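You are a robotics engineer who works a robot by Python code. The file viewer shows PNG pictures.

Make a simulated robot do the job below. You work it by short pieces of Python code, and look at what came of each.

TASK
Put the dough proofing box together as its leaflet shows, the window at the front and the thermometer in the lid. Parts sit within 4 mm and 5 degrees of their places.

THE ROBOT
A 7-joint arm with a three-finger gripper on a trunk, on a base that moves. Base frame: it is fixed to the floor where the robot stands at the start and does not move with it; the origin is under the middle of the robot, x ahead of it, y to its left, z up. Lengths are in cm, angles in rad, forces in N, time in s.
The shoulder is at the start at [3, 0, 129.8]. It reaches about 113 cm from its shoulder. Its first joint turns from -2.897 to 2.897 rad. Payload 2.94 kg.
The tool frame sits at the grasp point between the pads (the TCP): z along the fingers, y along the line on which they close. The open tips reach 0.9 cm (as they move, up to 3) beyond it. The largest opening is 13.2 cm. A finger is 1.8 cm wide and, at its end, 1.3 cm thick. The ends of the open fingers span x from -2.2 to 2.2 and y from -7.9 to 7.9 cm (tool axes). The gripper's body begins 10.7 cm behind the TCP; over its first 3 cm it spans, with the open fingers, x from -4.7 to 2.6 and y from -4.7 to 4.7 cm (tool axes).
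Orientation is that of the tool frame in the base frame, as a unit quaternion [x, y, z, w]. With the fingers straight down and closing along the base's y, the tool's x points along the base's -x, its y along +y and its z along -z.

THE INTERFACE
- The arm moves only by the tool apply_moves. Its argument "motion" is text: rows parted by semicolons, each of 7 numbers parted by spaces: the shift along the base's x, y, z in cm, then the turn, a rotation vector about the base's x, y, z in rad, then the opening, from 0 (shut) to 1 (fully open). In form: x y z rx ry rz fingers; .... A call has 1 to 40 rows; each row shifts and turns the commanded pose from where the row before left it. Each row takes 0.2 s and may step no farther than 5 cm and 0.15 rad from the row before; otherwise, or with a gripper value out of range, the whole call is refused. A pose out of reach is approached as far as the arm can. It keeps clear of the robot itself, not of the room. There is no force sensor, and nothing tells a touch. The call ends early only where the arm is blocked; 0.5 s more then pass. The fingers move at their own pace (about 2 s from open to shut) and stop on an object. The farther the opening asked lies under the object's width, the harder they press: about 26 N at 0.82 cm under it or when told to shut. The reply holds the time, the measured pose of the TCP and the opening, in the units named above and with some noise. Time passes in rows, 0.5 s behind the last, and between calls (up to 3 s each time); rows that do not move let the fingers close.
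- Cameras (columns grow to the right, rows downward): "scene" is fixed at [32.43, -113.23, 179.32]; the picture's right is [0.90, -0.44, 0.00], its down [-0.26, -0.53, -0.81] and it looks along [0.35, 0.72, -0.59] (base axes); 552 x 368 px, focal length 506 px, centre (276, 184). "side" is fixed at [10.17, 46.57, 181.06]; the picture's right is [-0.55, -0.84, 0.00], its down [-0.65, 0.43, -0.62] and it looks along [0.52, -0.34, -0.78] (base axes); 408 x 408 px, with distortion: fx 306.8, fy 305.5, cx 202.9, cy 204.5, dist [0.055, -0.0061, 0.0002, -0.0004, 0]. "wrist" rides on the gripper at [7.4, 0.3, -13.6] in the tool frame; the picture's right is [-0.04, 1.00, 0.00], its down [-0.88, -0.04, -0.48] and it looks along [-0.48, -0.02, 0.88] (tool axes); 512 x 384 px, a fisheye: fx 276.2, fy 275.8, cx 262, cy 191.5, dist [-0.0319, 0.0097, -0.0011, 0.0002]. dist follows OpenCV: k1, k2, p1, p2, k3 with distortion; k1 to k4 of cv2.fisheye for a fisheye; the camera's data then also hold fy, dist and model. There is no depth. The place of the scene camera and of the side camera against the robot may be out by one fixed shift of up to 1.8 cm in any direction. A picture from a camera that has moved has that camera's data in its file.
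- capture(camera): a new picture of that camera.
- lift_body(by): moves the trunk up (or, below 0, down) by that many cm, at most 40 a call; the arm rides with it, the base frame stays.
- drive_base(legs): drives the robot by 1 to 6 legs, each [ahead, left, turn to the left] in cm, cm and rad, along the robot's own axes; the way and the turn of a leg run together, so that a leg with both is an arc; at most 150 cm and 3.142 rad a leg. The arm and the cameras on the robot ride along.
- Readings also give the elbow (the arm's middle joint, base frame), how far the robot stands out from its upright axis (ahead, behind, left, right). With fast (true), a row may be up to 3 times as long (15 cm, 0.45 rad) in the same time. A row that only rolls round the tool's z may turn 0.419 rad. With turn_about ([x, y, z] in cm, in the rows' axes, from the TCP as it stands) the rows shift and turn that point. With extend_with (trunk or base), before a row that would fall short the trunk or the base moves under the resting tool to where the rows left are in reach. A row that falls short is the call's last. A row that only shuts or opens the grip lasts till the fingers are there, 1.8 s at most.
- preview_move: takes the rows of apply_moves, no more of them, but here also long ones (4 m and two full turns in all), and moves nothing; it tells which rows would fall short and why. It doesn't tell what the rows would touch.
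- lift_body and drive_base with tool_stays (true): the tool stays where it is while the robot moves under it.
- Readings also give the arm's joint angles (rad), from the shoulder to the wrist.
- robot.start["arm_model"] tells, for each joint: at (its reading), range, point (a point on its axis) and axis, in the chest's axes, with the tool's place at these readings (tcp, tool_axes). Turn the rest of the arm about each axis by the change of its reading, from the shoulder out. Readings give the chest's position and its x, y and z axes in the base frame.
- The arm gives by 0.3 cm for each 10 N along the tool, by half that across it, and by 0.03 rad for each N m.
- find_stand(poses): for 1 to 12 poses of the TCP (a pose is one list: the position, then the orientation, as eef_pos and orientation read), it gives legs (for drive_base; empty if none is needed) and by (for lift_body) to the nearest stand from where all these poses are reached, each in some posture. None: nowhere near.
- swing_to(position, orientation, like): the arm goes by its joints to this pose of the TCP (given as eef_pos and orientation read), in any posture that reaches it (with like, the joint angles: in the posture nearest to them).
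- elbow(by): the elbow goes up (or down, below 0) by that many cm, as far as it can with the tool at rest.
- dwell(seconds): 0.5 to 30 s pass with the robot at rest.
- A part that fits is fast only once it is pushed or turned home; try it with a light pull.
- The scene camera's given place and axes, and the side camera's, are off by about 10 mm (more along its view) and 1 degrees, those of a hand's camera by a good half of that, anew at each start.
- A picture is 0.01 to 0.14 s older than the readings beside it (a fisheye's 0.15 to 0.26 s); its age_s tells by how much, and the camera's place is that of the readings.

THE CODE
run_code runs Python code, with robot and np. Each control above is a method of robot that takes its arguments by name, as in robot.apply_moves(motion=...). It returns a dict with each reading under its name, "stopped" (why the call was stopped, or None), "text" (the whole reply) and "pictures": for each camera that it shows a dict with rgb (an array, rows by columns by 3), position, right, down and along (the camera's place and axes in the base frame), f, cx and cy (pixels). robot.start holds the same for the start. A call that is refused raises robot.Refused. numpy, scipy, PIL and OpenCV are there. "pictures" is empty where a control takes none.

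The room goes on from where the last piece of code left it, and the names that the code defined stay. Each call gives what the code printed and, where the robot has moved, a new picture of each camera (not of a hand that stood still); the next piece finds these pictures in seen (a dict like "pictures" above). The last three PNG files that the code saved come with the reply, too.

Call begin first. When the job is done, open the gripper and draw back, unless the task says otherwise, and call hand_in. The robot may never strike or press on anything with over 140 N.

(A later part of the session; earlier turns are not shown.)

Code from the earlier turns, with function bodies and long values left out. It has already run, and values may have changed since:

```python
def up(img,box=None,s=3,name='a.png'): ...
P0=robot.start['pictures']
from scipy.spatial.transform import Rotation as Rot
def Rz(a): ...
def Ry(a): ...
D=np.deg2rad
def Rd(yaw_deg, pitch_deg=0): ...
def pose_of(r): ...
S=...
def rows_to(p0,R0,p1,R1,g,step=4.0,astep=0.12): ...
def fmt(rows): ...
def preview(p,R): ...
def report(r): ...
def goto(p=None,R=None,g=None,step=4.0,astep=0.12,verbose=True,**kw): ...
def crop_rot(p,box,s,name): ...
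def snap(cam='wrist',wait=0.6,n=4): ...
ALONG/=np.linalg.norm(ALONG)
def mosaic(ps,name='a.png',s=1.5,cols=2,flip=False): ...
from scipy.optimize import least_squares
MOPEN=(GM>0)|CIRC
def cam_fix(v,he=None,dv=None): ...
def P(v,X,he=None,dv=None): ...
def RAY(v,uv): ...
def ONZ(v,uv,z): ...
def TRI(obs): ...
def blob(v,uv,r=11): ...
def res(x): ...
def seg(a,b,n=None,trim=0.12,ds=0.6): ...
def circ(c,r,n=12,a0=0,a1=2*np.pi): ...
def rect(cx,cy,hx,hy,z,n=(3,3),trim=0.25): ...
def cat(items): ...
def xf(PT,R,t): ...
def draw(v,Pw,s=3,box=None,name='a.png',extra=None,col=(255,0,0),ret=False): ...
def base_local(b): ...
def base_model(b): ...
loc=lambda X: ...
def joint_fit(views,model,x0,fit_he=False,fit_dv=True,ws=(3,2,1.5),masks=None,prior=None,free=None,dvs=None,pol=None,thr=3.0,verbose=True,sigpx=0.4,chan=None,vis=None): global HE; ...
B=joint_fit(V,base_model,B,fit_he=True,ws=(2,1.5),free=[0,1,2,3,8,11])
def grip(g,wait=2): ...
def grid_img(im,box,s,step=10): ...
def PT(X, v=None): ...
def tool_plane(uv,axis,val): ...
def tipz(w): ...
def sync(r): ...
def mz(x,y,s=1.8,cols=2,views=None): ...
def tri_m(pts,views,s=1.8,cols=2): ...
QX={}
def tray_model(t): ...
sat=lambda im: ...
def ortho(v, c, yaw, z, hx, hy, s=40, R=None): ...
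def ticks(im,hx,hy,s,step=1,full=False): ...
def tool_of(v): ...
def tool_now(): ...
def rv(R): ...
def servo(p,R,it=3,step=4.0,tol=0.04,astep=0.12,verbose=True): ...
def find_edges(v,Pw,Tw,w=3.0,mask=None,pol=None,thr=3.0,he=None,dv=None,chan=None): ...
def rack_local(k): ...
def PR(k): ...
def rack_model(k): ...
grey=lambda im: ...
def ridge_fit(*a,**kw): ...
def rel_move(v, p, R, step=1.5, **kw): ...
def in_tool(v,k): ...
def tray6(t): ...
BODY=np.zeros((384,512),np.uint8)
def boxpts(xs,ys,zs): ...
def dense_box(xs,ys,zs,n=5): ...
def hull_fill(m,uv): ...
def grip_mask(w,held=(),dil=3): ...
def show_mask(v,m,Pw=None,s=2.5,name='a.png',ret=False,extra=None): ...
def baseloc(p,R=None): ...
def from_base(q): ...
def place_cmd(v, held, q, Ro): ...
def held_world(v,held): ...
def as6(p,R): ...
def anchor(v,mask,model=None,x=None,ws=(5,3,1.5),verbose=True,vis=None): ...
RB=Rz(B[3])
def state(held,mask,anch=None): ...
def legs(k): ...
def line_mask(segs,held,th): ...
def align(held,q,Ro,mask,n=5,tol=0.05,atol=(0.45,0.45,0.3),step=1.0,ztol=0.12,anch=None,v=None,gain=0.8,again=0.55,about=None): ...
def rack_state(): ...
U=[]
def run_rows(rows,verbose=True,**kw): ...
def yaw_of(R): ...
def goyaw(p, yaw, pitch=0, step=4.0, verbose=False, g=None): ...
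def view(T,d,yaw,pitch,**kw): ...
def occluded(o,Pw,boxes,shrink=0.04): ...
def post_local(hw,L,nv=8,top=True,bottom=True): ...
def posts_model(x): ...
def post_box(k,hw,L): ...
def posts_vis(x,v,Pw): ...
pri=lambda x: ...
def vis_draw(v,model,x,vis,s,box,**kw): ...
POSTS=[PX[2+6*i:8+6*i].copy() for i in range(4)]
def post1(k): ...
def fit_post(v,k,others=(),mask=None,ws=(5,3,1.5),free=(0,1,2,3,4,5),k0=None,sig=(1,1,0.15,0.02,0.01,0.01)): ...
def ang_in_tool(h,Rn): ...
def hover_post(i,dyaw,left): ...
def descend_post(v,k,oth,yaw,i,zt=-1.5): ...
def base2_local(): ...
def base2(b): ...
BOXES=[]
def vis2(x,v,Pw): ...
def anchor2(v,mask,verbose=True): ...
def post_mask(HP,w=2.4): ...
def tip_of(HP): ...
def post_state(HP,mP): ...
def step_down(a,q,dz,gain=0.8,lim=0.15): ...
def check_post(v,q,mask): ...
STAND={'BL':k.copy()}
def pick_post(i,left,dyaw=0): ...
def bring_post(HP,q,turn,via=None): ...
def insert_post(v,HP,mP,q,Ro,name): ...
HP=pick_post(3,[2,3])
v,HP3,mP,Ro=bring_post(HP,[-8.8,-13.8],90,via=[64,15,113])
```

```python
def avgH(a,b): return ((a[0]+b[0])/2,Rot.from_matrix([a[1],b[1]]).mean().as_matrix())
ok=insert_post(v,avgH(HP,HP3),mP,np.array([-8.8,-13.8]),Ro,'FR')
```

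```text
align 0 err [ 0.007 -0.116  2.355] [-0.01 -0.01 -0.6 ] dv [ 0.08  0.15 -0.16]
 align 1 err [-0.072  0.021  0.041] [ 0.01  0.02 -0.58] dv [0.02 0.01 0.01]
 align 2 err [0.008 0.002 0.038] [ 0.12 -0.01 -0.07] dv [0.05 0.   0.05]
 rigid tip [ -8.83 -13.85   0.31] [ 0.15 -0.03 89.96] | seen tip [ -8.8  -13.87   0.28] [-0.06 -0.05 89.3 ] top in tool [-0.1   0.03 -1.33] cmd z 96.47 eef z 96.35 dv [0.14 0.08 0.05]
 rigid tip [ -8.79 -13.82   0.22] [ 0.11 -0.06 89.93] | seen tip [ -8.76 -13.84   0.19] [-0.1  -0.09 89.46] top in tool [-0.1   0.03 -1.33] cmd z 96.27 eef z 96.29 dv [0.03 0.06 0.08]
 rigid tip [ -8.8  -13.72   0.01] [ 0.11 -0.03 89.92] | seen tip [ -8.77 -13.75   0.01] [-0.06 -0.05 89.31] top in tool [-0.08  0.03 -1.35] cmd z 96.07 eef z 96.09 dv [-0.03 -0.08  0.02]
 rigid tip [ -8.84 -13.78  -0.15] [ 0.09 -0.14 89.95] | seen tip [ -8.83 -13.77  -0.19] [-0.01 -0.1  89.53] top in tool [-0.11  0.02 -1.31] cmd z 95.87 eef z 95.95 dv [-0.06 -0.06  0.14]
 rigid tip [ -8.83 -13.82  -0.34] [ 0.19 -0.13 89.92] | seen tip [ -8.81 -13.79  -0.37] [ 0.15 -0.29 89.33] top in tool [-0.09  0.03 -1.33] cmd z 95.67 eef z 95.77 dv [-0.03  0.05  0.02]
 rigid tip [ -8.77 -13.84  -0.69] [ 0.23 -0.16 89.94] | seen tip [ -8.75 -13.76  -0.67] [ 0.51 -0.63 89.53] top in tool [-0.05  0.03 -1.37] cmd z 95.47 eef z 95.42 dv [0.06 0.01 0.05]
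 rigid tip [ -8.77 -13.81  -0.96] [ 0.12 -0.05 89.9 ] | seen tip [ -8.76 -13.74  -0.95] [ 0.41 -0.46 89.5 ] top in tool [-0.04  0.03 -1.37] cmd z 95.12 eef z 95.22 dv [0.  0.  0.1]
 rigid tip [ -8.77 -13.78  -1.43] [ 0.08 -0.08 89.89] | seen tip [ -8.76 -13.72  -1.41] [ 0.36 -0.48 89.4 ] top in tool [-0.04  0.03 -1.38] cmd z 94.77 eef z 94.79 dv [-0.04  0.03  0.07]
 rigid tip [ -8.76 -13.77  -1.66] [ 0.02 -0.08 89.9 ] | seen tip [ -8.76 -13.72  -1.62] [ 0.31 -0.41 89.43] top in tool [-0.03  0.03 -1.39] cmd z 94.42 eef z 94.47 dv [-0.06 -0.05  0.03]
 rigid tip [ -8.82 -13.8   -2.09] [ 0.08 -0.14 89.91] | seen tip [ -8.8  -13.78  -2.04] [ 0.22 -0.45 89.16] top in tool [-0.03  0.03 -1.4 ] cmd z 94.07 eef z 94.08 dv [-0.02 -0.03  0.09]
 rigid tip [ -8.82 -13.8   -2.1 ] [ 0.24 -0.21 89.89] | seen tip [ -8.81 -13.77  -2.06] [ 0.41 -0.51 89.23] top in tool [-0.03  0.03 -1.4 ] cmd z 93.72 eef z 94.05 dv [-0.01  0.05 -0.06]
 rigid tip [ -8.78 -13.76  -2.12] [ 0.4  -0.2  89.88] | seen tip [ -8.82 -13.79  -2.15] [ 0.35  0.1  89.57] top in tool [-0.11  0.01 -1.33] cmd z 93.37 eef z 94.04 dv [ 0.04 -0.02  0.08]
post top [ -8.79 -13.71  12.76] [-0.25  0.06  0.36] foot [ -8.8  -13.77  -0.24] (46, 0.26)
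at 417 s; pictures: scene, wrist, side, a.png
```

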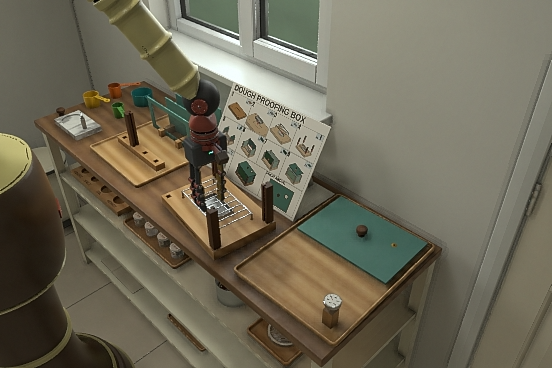

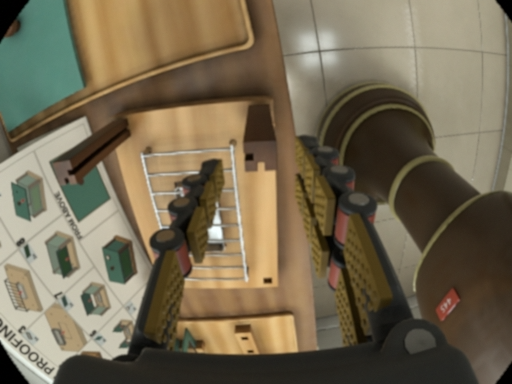

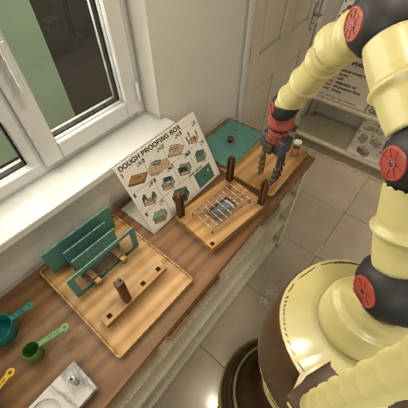

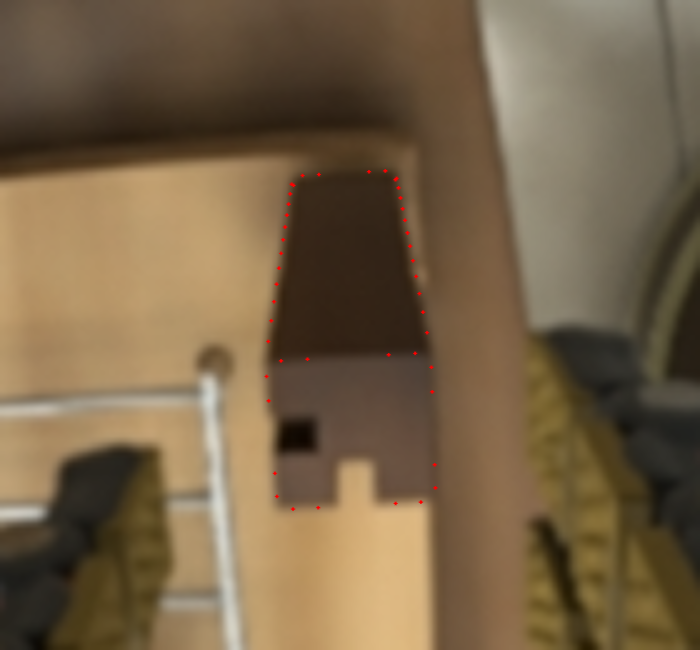

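```python
goto(S['p']*[1,1,0]+[0,0,106],verbose=False)
goyaw([64,10,106],45)
HP=pick_post(2,[2])
v,HP3,mP,Ro=bring_post(HP,[-8.8,13.8],0)
```

```text
servo at [57.238 46.809 98.653] err [ 0.043  0.019 -0.202] [ 0.01  0.02 -0.11] eef [57.25, 46.98, 98.62] q [-0.709, 0.522, 0.504, 1.503, 0.0, 0.606, 0.426]
[57.114 46.835 94.859] [16.394  0.29   0.058] (46, 0.21) in tool [0.081 0.067 3.816]
[57.2   46.858 94.95 ] [15.791  0.313  0.015] (45, 0.19) in tool [ 0.162 -0.032 -1.517] [-0.078  0.292  0.368]
[57.182 46.87  94.92 ] [15.514  0.305  0.022] (45, 0.17) in tool [ 0.067  0.042 -1.489] [-0.071  0.272  0.508]
opening 2.38
(41, 0.13) [ 0.1   -0.016 -1.423] [-0.445  0.358  0.115]
(43, 0.15) [ 0.098 -0.011 -1.426] [-0.399  0.198  0.033]
servo at [59.202 11.899 98.932] err [ 0.025 -0.176 -0.134] [ 0.03 -0.14 -0.15] eef [59.15, 12.07, 98.8] q [-0.094, 0.269, 0.644, 1.796, -0.012, 0.424, -0.072]
anchor dv [0.15 0.12 0.02] [-0.    0.07  0.15] n 120 mad 0.18
(43, 0.21) [ 0.103 -0.002 -1.4  ] [ 0.138  0.086 13.6  ] [ 0.15   0.093 13.573]
at 443 s; pictures: scene, wrist, side, a.png
```

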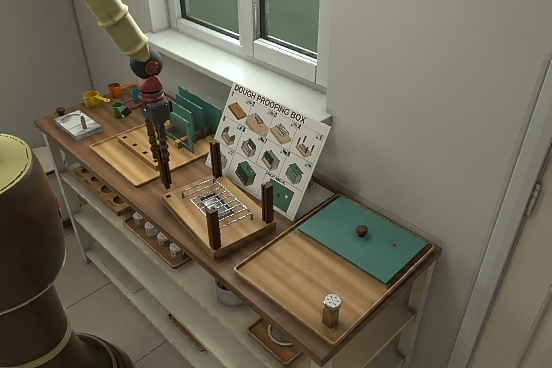

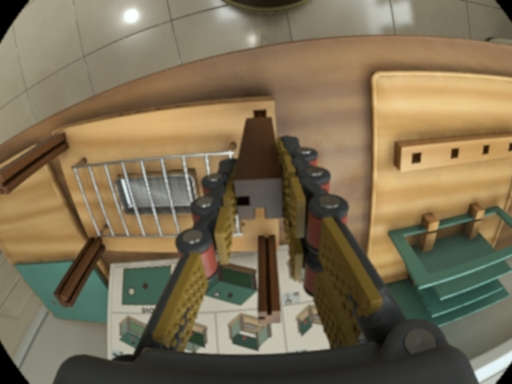

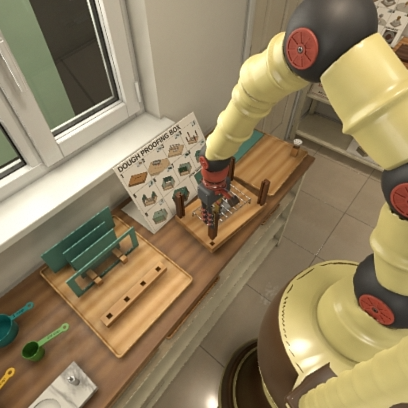

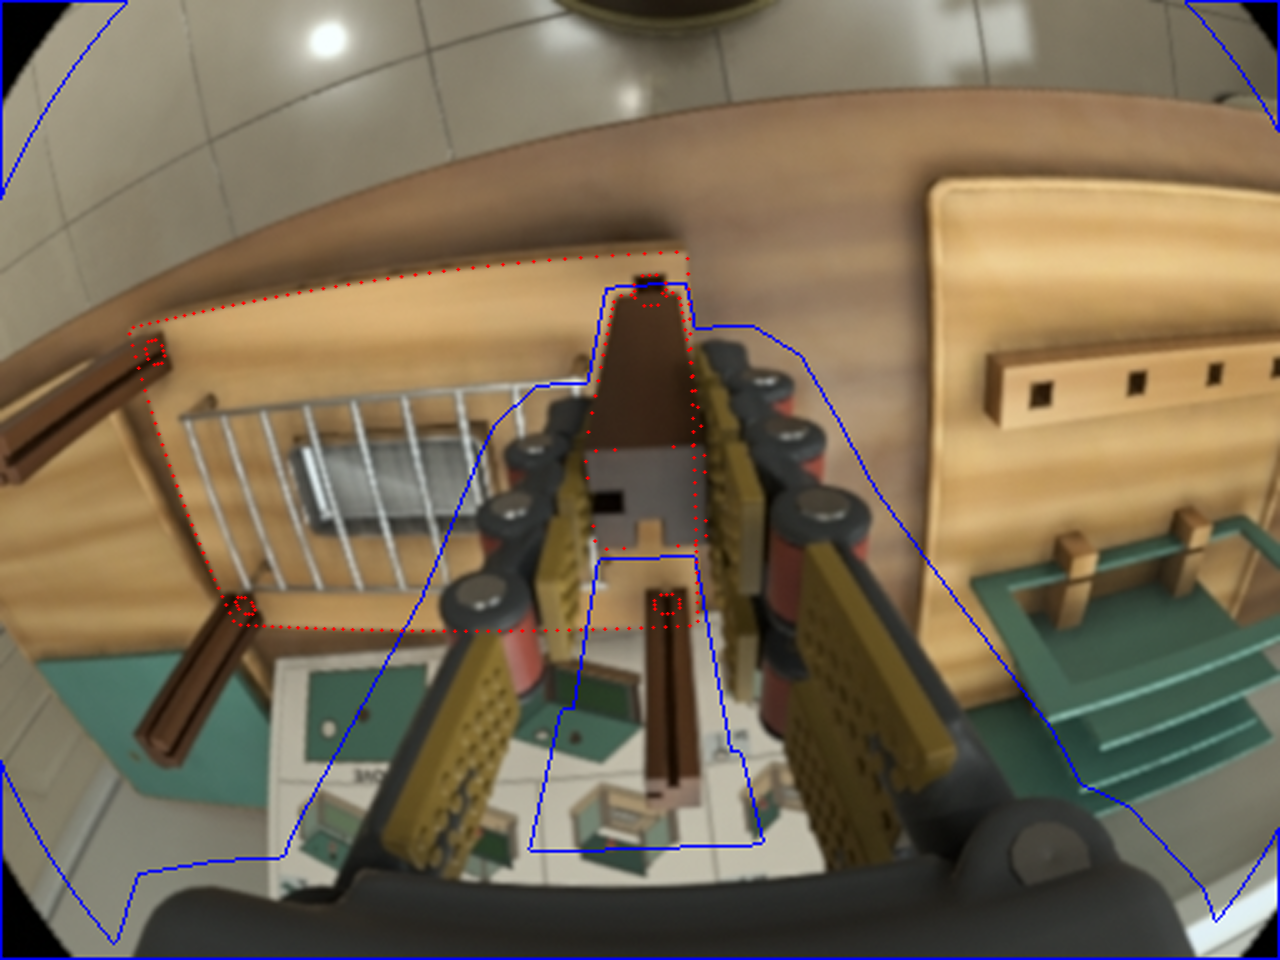

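```python
ok=insert_post(v,avgH(HP,HP3),mP,np.array([-8.8,13.8]),Ro,'FL')
```

```text
align 0 err [ 0.173 -0.065  2.412] [-0.02 -0.11  0.1 ] dv [0.15 0.12 0.02]
 align 1 err [ 0.07  -0.084  0.245] [ 0.   -0.14  0.08] dv [-0.08  0.   -0.02]
 align 2 err [-0.104  0.046  0.061] [-0.09 -0.11  0.06] dv [0.11 0.06 0.1 ]
 align 3 err [-0.066  0.037  0.042] [-0.03 -0.06  0.08] dv [0.11 0.01 0.  ]
 align 4 err [0.004 0.045 0.073] [-0.03 -0.06  0.06] dv [0.18 0.08 0.01]
 rigid tip [-8.78 13.81  0.17] [-0.05 -0.11  0.07] | seen tip [-8.81 13.82  0.18] [-0.04 -0.04  0.11] top in tool [ 0.11 -0.01 -1.42] cmd z 96.27 eef z 96.13 dv [ 0.13 -0.01 -0.02]
 rigid tip [-8.75 13.77 -0.  ] [-0.04 -0.11  0.08] | seen tip [-8.77 13.77 -0.  ] [-0.05 -0.07  0.07] top in tool [ 0.1  -0.01 -1.41] cmd z 96.07 eef z 96.06 dv [ 0.15 -0.01  0.02]
 rigid tip [-8.81 13.79 -0.18] [-0.05 -0.1   0.07] | seen tip [-8.81 13.79 -0.17] [-0.06 -0.13 -0.04] top in tool [ 0.11 -0.01 -1.43] cmd z 95.87 eef z 95.85 dv [ 0.06  0.07 -0.02]
 rigid tip [-8.83 13.87 -0.38] [-0.14 -0.12  0.08] | seen tip [-8.84 13.86 -0.37] [-0.18 -0.13  0.02] top in tool [ 0.11 -0.   -1.42] cmd z 95.67 eef z 95.72 dv [0.19 0.1  0.05]
 rigid tip [-8.76 13.78 -0.61] [-0.08 -0.11  0.07] | seen tip [-8.73 13.77 -0.61] [-0.12 -0.29  0.09] top in tool [ 0.12 -0.   -1.41] cmd z 95.47 eef z 95.52 dv [ 0.09  0.15 -0.07]
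 rigid tip [-8.78 13.81 -0.88] [-0.14 -0.14  0.03] | seen tip [-8.77 13.79 -0.86] [-0.22 -0.28  0.05] top in tool [ 0.13  0.   -1.43] cmd z 95.12 eef z 95.23 dv [-0.04  0.05 -0.02]
 rigid tip [-8.81 13.77 -1.31] [ 0.01 -0.13  0.09] | seen tip [-8.78 13.74 -1.31] [-0.16 -0.34  0.24] top in tool [ 0.12  0.01 -1.41] cmd z 94.77 eef z 94.66 dv [0.02 0.02 0.07]
 rigid tip [-8.81 13.82 -1.7 ] [-0.13 -0.19  0.08] | seen tip [-8.77 13.79 -1.7 ] [-0.3  -0.47  0.34] top in tool [ 0.13  0.01 -1.41] cmd z 94.42 eef z 94.36 dv [0.03 0.09 0.06]
 rigid tip [-8.82 13.83 -2.05] [-0.12 -0.29  0.07] | seen tip [-8.77 13.79 -2.05] [-0.37 -0.65  0.33] top in tool [ 0.14  0.02 -1.42] cmd z 94.07 eef z 94.02 dv [0.11 0.08 0.01]
 rigid tip [-8.79 13.81 -2.17] [ 0.05 -0.14  0.13] | seen tip [-8.78 13.78 -2.17] [-0.14 -0.22  0.31] top in tool [ 0.12  0.01 -1.42] cmd z 93.72 eef z 93.91 dv [ 0.08  0.07 -0.08]
 rigid tip [-8.66 13.8  -2.2 ] [ 0.01 -0.23  0.1 ] | seen tip [-8.8  13.78 -2.14] [-0.08  0.37  0.11] top in tool [ 0.08  0.   -1.46] cmd z 93.37 eef z 93.95 dv [-0.   -0.03 -0.05]
 rigid tip [-8.64 13.8  -2.43] [ 0.06 -0.39  0.12] | seen tip [-8.81 13.8  -2.15] [0.05 0.3  0.36] top in tool [ 0.08  0.   -1.69] cmd z 93.02 eef z 93.62 dv [0.12 0.16 0.07]
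post top [-8.78 13.74 12.9 ] [0.11 0.19 0.76] foot [-8.82 13.77 -0.1 ] (46, 0.2)
at 468 s; pictures: scene, wrist, side, a.png
```

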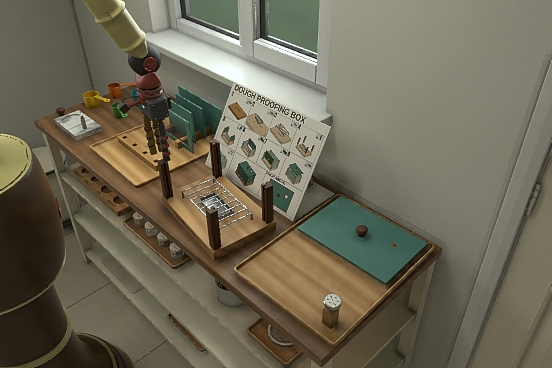

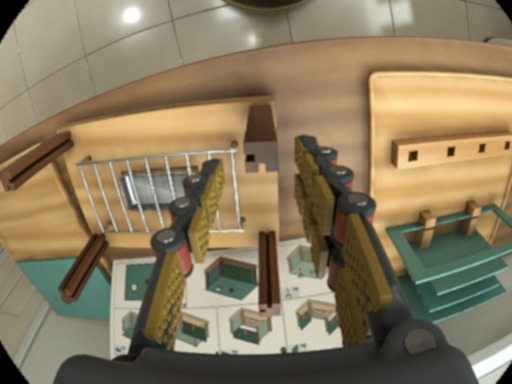

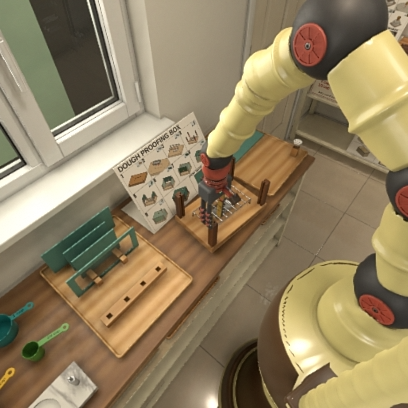

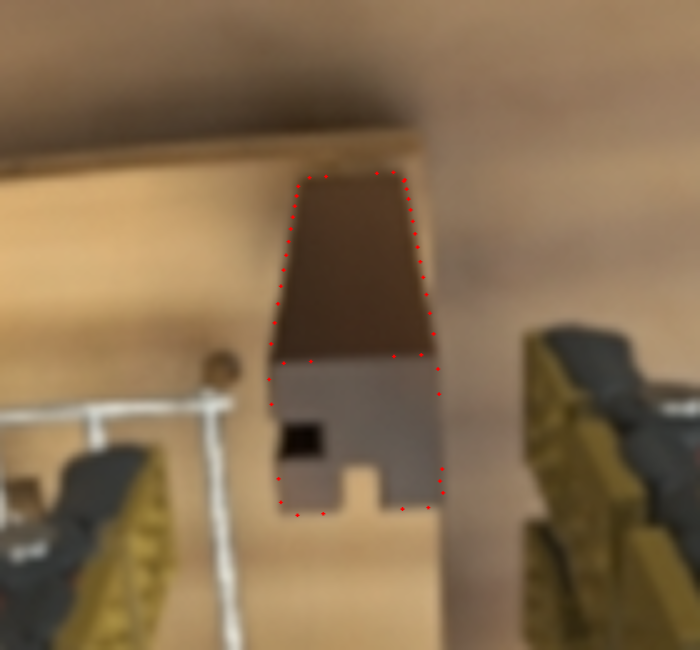

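```python
goto(S['p']*[1,1,0]+[0,0,104],g=1.0,verbose=False); grip(1.0)
TT=from_base([0,0,10])
Y=[]
for off,d,yaw,pitch in [((0,0,0),13,10,-25),((0,0,0),14,10,0),((0,9,0),13,-80,-15),((0,-9,0),13,-80,-22),((0,-7,0),13,100,-12)]:
    Y.append(view(TT+RB@off,d,yaw,pitch))
for v in Y: anchor2(v,MOPEN)
NAMES=['BL','BR','FR','FL']; NOM={'BL':(8.8,13.8),'BR':(8.8,-13.8),'FR':(-8.8,-13.8),'FL':(-8.8,13.8)}
x=np.r_[1.18,13,np.concatenate([np.r_[from_base([*NOM[n],12.9]),B[3],0,0] for n in NAMES])]
PY=joint_fit(Y,posts_model,x,ws=(3,2,1.5),vis=posts_vis,prior=pri,thr=2,fit_dv=False,verbose=False)
print(PY[:2])
for i,nm in enumerate(NAMES):
    k=PY[2+6*i:8+6*i]; a=baseloc(k[:3],PR(k)); print(nm,a[0].round(2),a[1].round(2),'foot',baseloc(k[:3]+PR(k)@[0,0,-13]).round(2))
ims=[]
for v in Y[:1]+Y[2:]:
    for i,nm in enumerate(NAMES):
        ims.append(ticks(ortho(v,from_base([*NOM[nm],0])[:2],B[3],B[2]+12.9,2,2,80),2,2,80,0.5))
mosaic(ims,'a.png',1,4)
```

```text
anchor dv [ 0.05  0.18 -0.12] [ 0.01  0.06 -0.08] n 140 mad 0.18
anchor dv [0.16 0.07 0.02] [-0.03  0.07  0.05] n 151 mad 0.15
anchor dv [-0.01 -0.01 -0.1 ] [-0.05  0.08 -0.03] n 155 mad 0.17
anchor dv [ 0.01 -0.1  -0.02] [ 0.07  0.01 -0.06] n 154 mad 0.16
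anchor dv [-0.01  0.06 -0.05] [-0.01  0.05  0.01] n 149 mad 0.16
[ 1.168 12.861]
BL [ 8.8  13.84 12.99] [-0.07  0.09 -0.45] foot [ 8.78 13.82 -0.01]
BR [  8.83 -13.76  12.96] [-0.21  0.11  0.05] foot [  8.81 -13.81  -0.04]
FR [ -8.78 -13.82  12.98] [-0.1   0.06  0.32] foot [ -8.8  -13.84  -0.02]
FL [-8.79 13.82 12.99] [-0.13  0.28  0.25] foot [-8.85 13.79 -0.01]
at 489 s; pictures: scene, wrist, side, a.png
```

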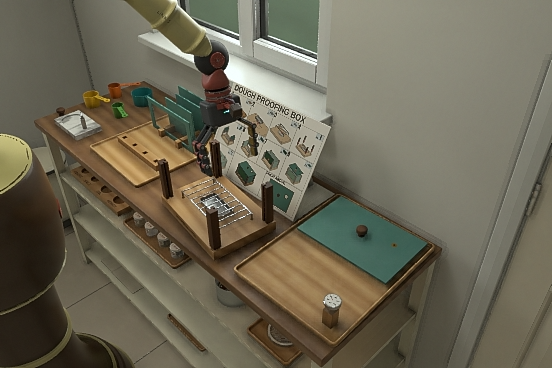

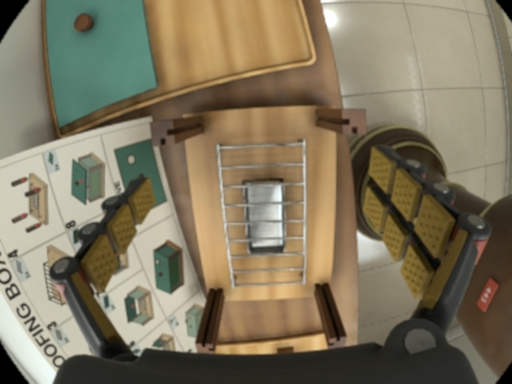

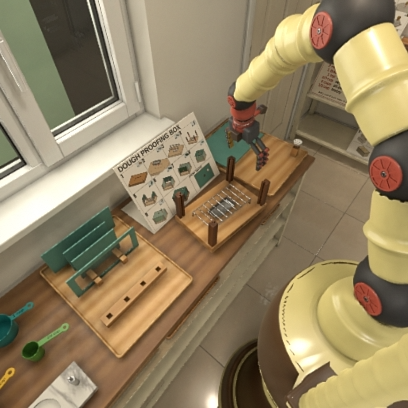

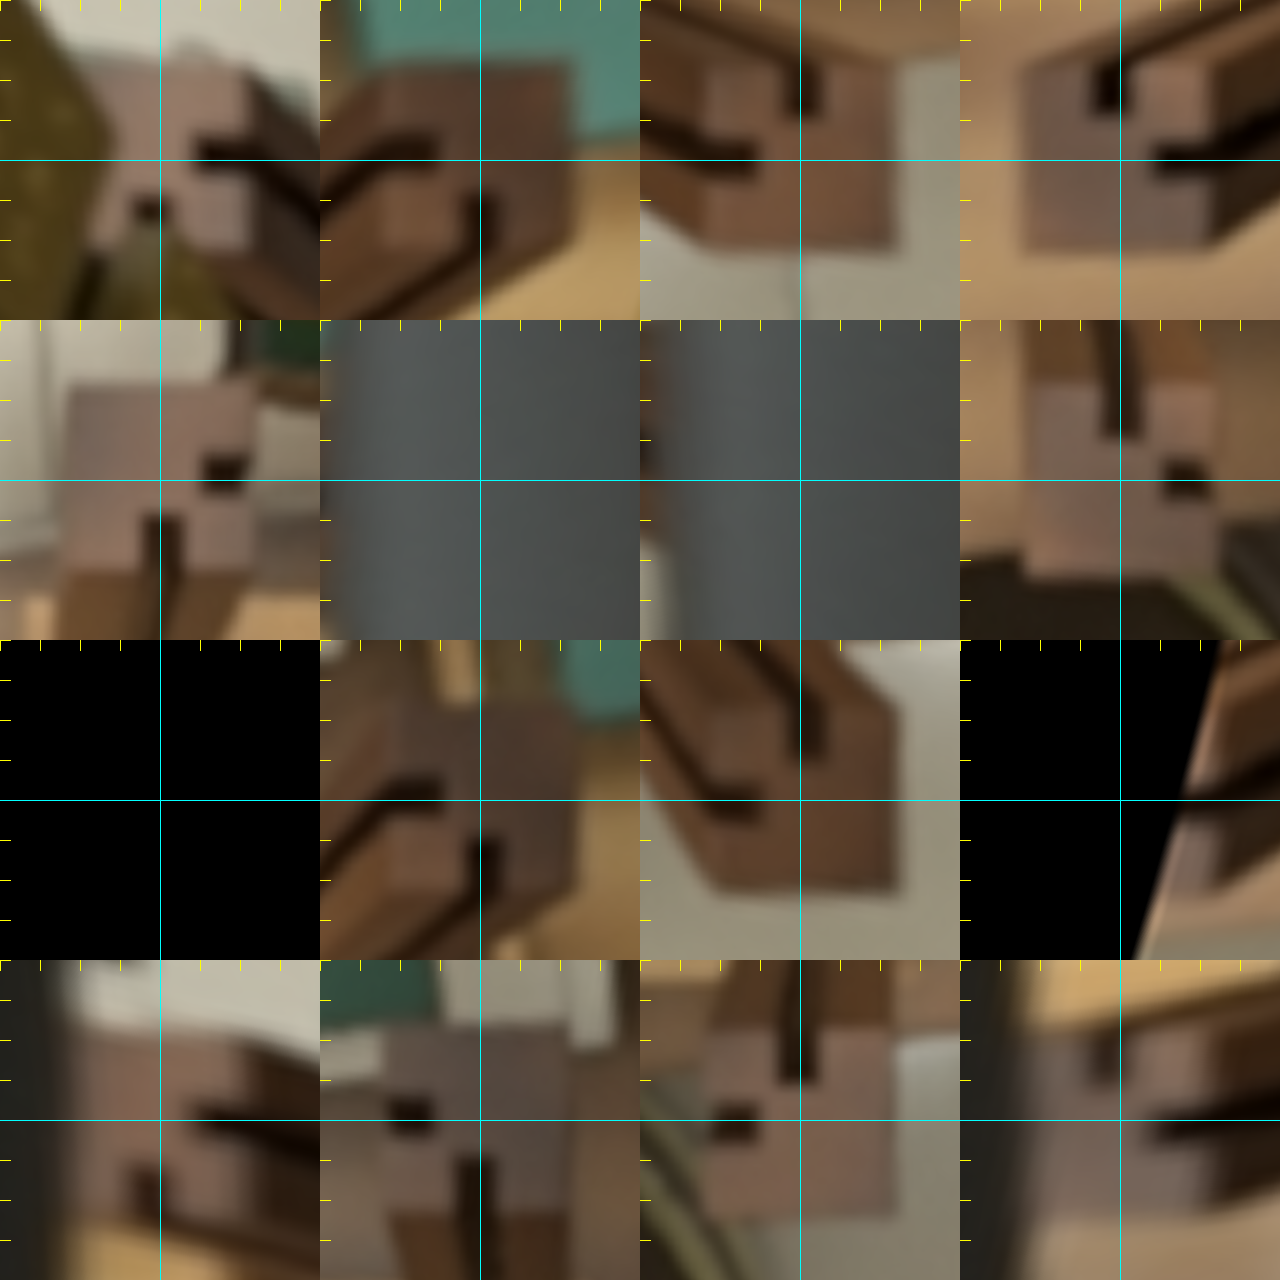

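```python
print(ONZ(U[1],(np.array([(1100,75),(1400,45),(1700,68)])-[922,0]+.5)/1.8-.5,79.2))
e=ONZ(U[1],(np.array([(1100,75),(1400,45),(1700,68)])-[922,0]+.5)/1.8-.5,79.2); dd=e[2]-e[0]; print(np.rad2deg(np.arctan2(-dd[0],dd[1])))
NC=np.array([np.cos(D(17.5)),np.sin(D(17.5)),0]); print(e@NC)
goto(S['p']*[1,1,0]+[0,0,108],verbose=False)
Z=[]
goyaw([62,30,108],17)
T3=np.array([80.,49,95])
for T,d,yaw,pitch in [([82,42,102],18,25,35),([78,58,102],18,5,35)]:
    Z.append(view(T,d,yaw,pitch))
mosaic(Z,s=1.9,flip=False)
```

```text
[[47.853 15.912 79.2  ]
 [42.226 38.563 79.2  ]
 [34.471 61.64  79.2  ]]
16.312524884364745
[50.424 51.868 51.411]
at 499 s; pictures: scene, wrist, side, a.png
```

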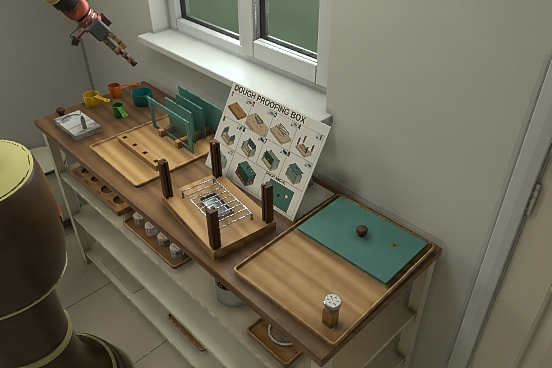

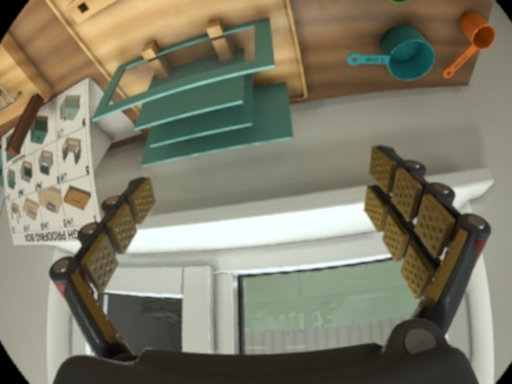

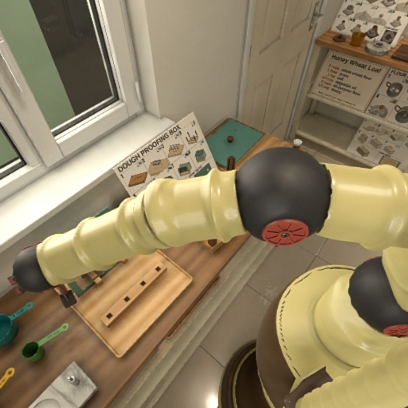

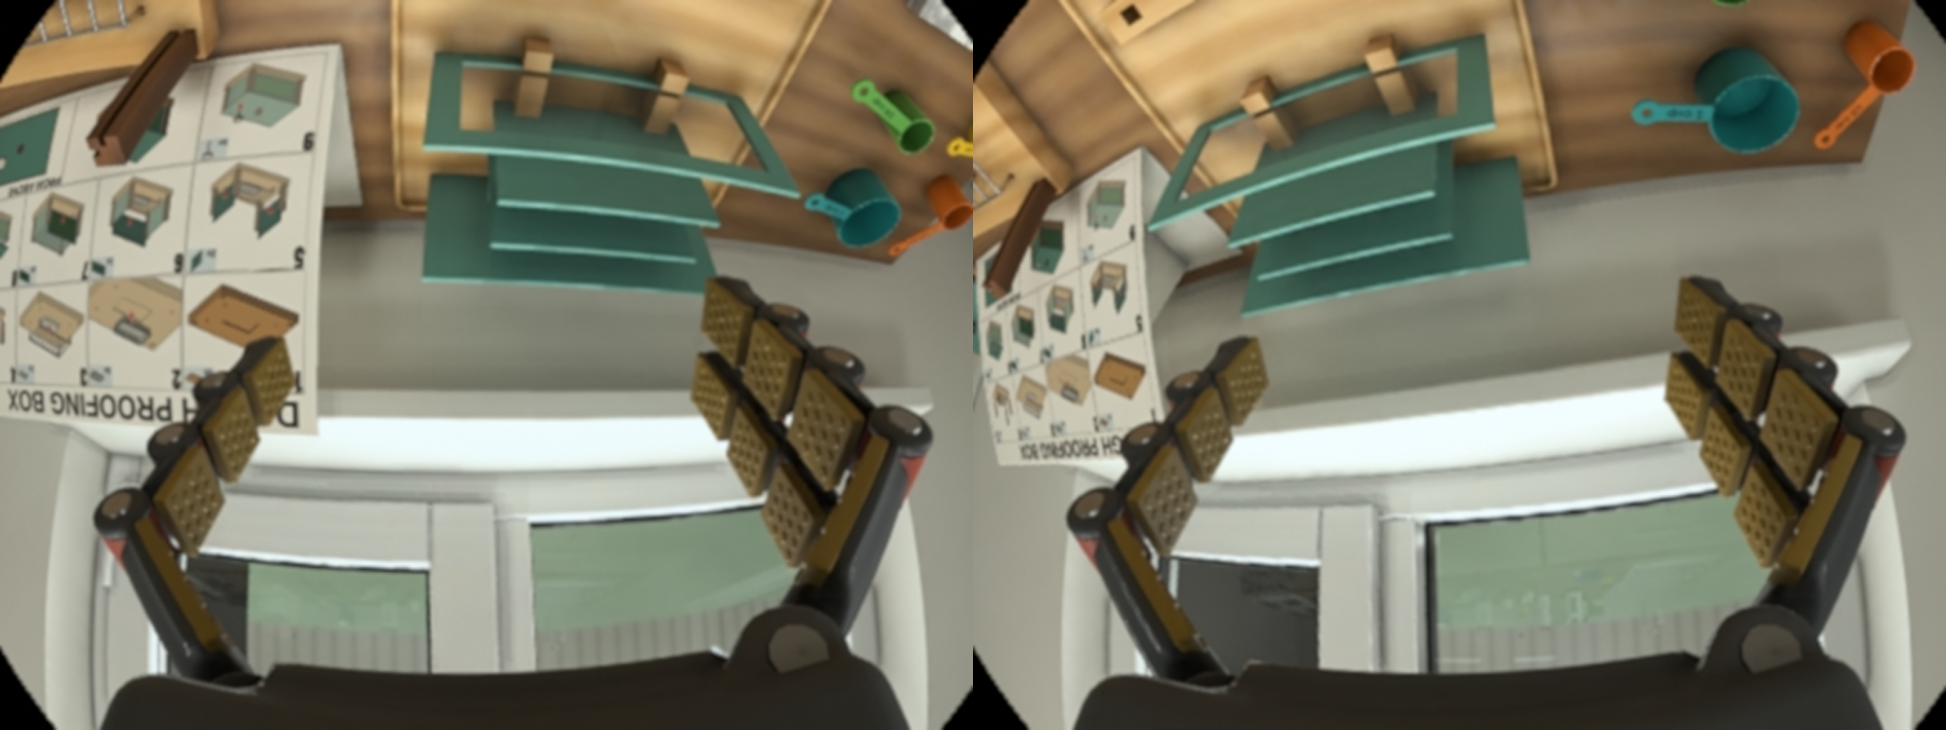

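```python
NC=np.array([np.cos(D(16.8)),np.sin(D(16.8)),0])
for nm,pts in {'sill top corner':[(932,408),(1911,346)],'sill low corner':[(929,388),(1906,319)],'table back corner':[(893,263),(1863,161)],'leafTL':[(317,434),(1163,460)],'backTR':[(423,281),(1241,314)]}.items():
    X,e=tri_m(pts,Z,1.9); print(nm,X,e,X@NC)
# calibrate fixed cameras
CS=dict(P0['scene']); CD=dict(P0['side'])
W3={'hole FL':from_base([-8.8,13.8,0]),'hole BL':from_base([8.8,13.8,0]),'hole BR':from_base([8.8,-13.8,0]),'hole FR':from_base([-8.8,-13.8,0]),'lidhole':QX['lidhole'],'thermo':QX['dial'],'post1':POSTS[0][:3],'post2':POSTS[1][:3],'post3':POSTS[2][:3],'post4':POSTS[3][:3],'backTL':QX['bTL'],'winTL':QX['winTL'],'winTR':QX['winTR']}
PP={'hole FL':((325,408),(768,613)),'hole BL':((473,348),(643,500)),'hole BR':((623,482),(838,361)),'hole FR':((466,558),(962,453)),'lidhole':((1002,555),(861,160)),'thermo':((818,720),(1110,208)),'post1':((272,203),(535,640)),'post2':((238,182),(470,702)),'post3':((205,157),(395,765)),'post4':((177,135),(316,838)),'backTL':((355,79),(85,665)),'winTL':((260,107),(187,768)),'winTR':((393,190),(452,549))}
scf=lambda x,y:((x+.5)/3-.5+60,(y+.5)/3-.5+60); sdf=lambda x,y:((x+.5)/4-.5+20,(y+.5)/4-.5+90)
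DVF={}
for C,j,f,nm in((CS,0,scf,'scene'),(CD,1,sdf,'side')):
    X=np.array([W3[k] for k in PP]); uv=np.array([f(*PP[k][j]) for k in PP])
    s=least_squares(lambda d:np.r_[(P(C,X,dv=d)-uv).ravel()/0.5,d/[2,2,2,.03,.03,.03]],np.zeros(6),loss='soft_l1'); C['dv']=s.x; DVF[nm]=s.x; print(nm,s.x,np.std(s.fun[:-6])*0.5)
up(P0['scene']['rgb'],(120,0,360,160),5,'a.png'); up(P0['side']['rgb'],(0,90,200,270),6,'b.png')
```

```text
sill top corner [ 74.359  95.211 102.899] [0.08, 0.08] 98.70471759105959
sill low corner [ 74.086  95.675 100.378] [0.04, 0.04] 98.57714739722832
table back corner [ 74.432 103.492  78.936] [0.01, 0.01] 101.16759966787075
leafTL [ 88.911  31.742 105.994] [0.23, 0.23] 94.2909635498284
backTR [87.02  38.366 92.799] [0.15, 0.15] 94.3954445433227
scene [ 0.628  1.173 -1.096 -0.006 -0.001 -0.014] 0.4901963192499476
side [ 0.941  0.052 -0.668  0.008  0.002  0.001] 0.2682596759412322
at 499 s; pictures: a.png, b.png
```

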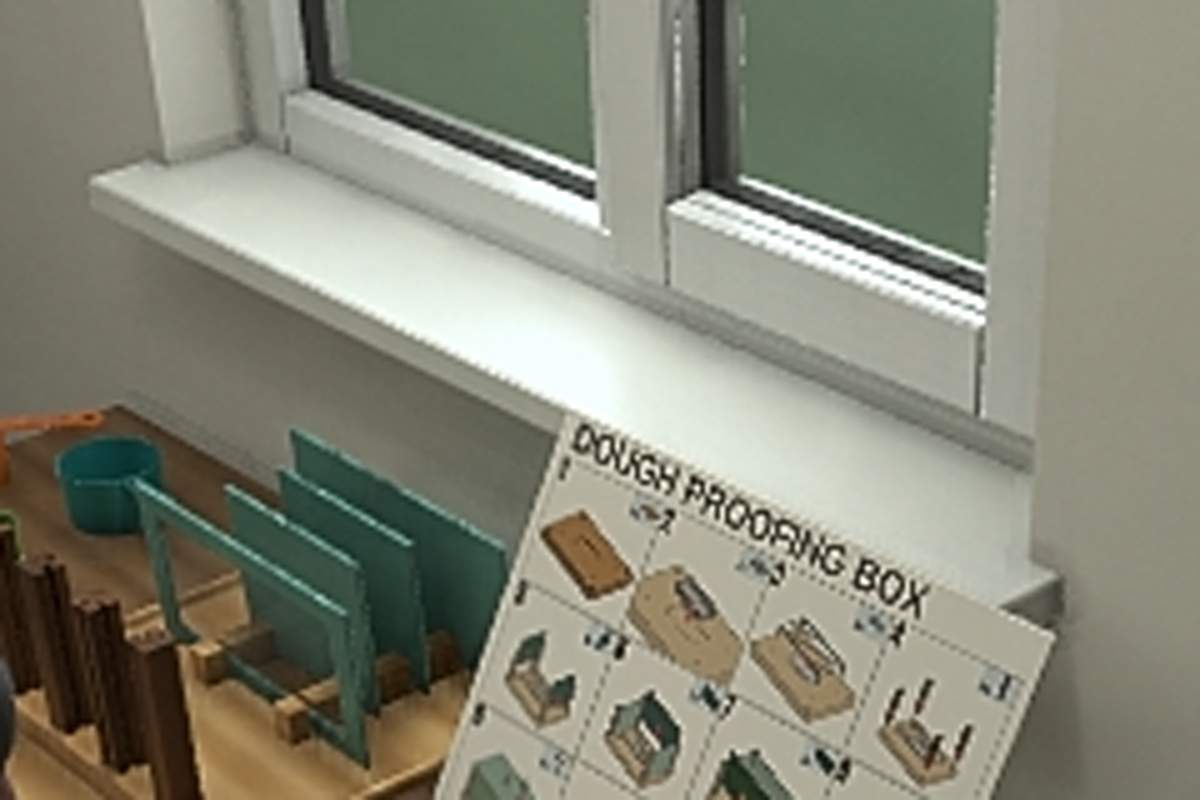

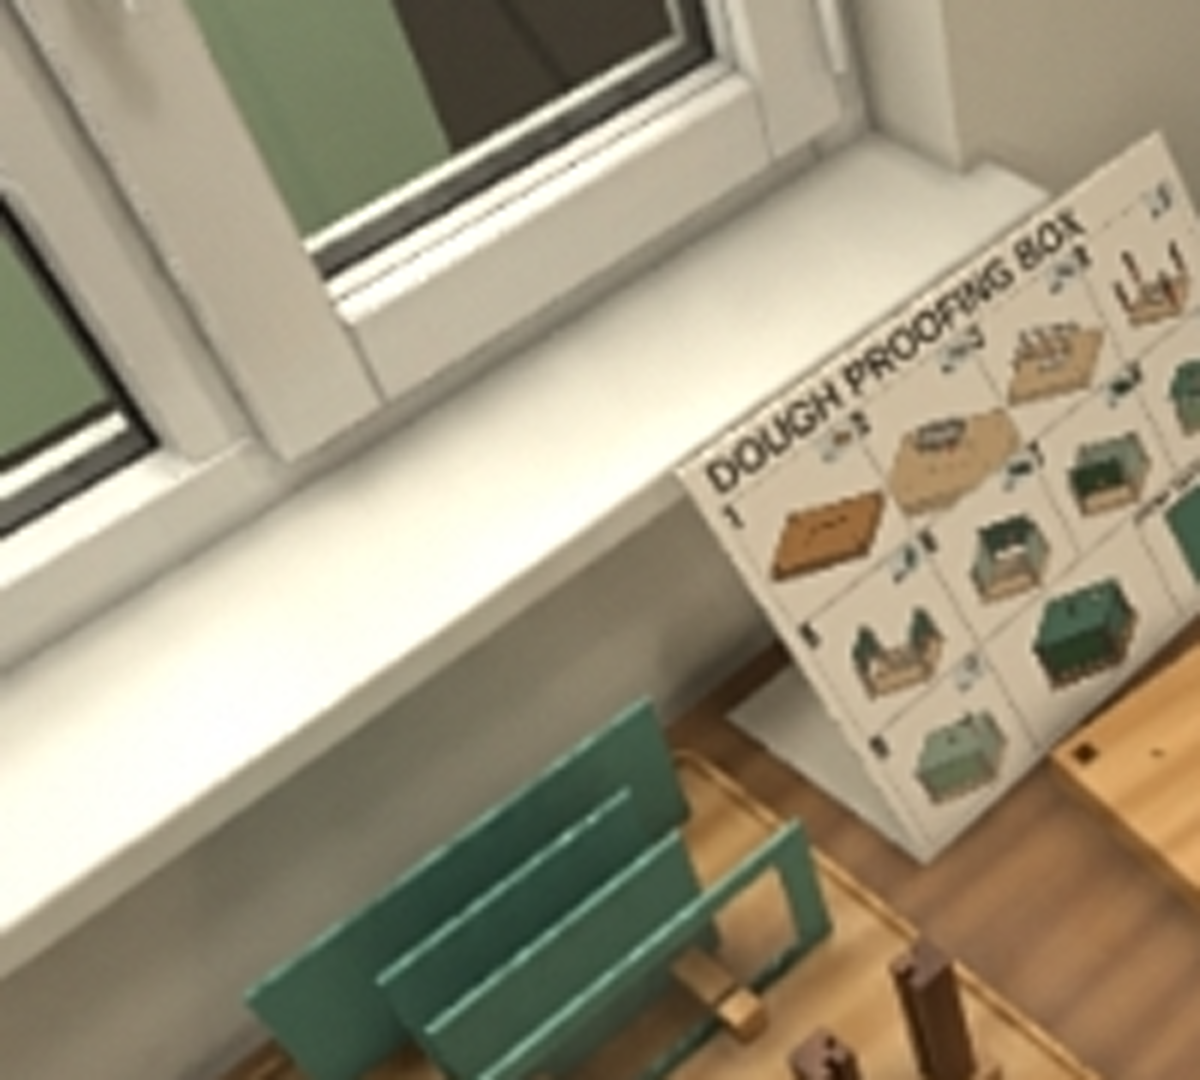

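```python
a=ONZ(CS,(np.array([(91,180),(330,300),(560,413)])+.5)/5-.5+[120,0],102.9); b=ONZ(CD,(np.array([(0,936),(340,695),(672,468)])+.5)/6-.5+[0,90],102.9)
c1=ONZ(Z[0],(np.array([(330,418),(500,417),(690,416)])+.5)/1.9-.5,102.9); c2=ONZ(Z[1],(np.array([(1240,437),(1450,416),(1660,384)])-[973,0]+.5)/1.9-.5,102.9)
E=np.vstack([a,b,c1,c2]); print(np.c_[E,E@NC])
pf=np.polyfit(E[:,1],E[:,0],1); ang=np.arctan(-pf[0]); NC=np.array([np.cos(ang),np.sin(ang),0]); print(np.rad2deg(ang),(E@NC).round(1))
print('back panel',QX['bTL']@NC,np.array([87.02,38.37,92.8])@NC,'s2',QX['s2TL']@NC,'s1',QX['s1TL']@NC,'win',QX['winTL']@NC, 'front edge',e@NC if len(np.shape(e))==2 else '')
print(np.array([[47.853,15.912,79.2],[42.226,38.563,79.2],[34.471,61.64,79.2]])@NC)
```

```text
[[ 74.108  94.57  102.9    98.279]
 [ 83.742  62.325 102.9    98.182]
 [ 91.593  36.911 102.9    98.352]
 [ 81.896  70.289 102.9    98.716]
 [ 87.824  52.683 102.9    99.303]
 [ 94.248  31.402 102.9    99.302]
 [ 93.161  32.822 102.9    98.671]
 [ 88.617  45.169 102.9    97.89 ]
 [ 84.183  60.563 102.9    98.095]
 [ 91.636  38.207 102.9    98.768]
 [ 85.938  57.428 102.9    98.869]
 [ 80.441  72.438 102.9    97.945]]
17.340699374094374 [98.9 98.5 98.4 99.1 99.5 99.3 98.7 98.1 98.4 98.9 99.1 98.4]
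back panel 95.34576174298934 94.50117568061562 s2 90.71699272603436 s1 86.2907157278902 win 81.7914930957426 front edge 
[50.421 51.801 51.276]
at 499 s; pictures: none, as the robot has not moved
```

```python
goyaw([62,38,110],17)
r=robot.drive_base(legs=[[2.9,10.5,0]]); print(r['robot x, y, heading'],r['stopped']); sync(r)
T3=np.array([75.,48.5,88])
U2=[]
for T,d,yaw,pitch in [(T3,13,17,10),(T3+[1,0.3,0],13,17,-20),(T3+[1,0.3,0],14,-73,-5),(T3+[-1,4,0],14,-40,5),(T3+[2,-3,0],14,70,5)]:
    R=Rd(yaw,pitch); print(T-d*(R@ALONG))
    U2.append(view(T,d,yaw,pitch))
mosaic(U2[:4],s=1.85); mosaic(U2[4:],'b.png',s=2,cols=1)
```

```text
[11.19, 18.1, -0.003] None
[67.219 46.393 98.199]
[ 74.128  48.5   100.861]
[ 74.649  54.178 100.855]
[68.292 57.655 99.698]
[74.108 38.373 99.698]
at 518 s; pictures: scene, wrist, side, a.png, b.png
```

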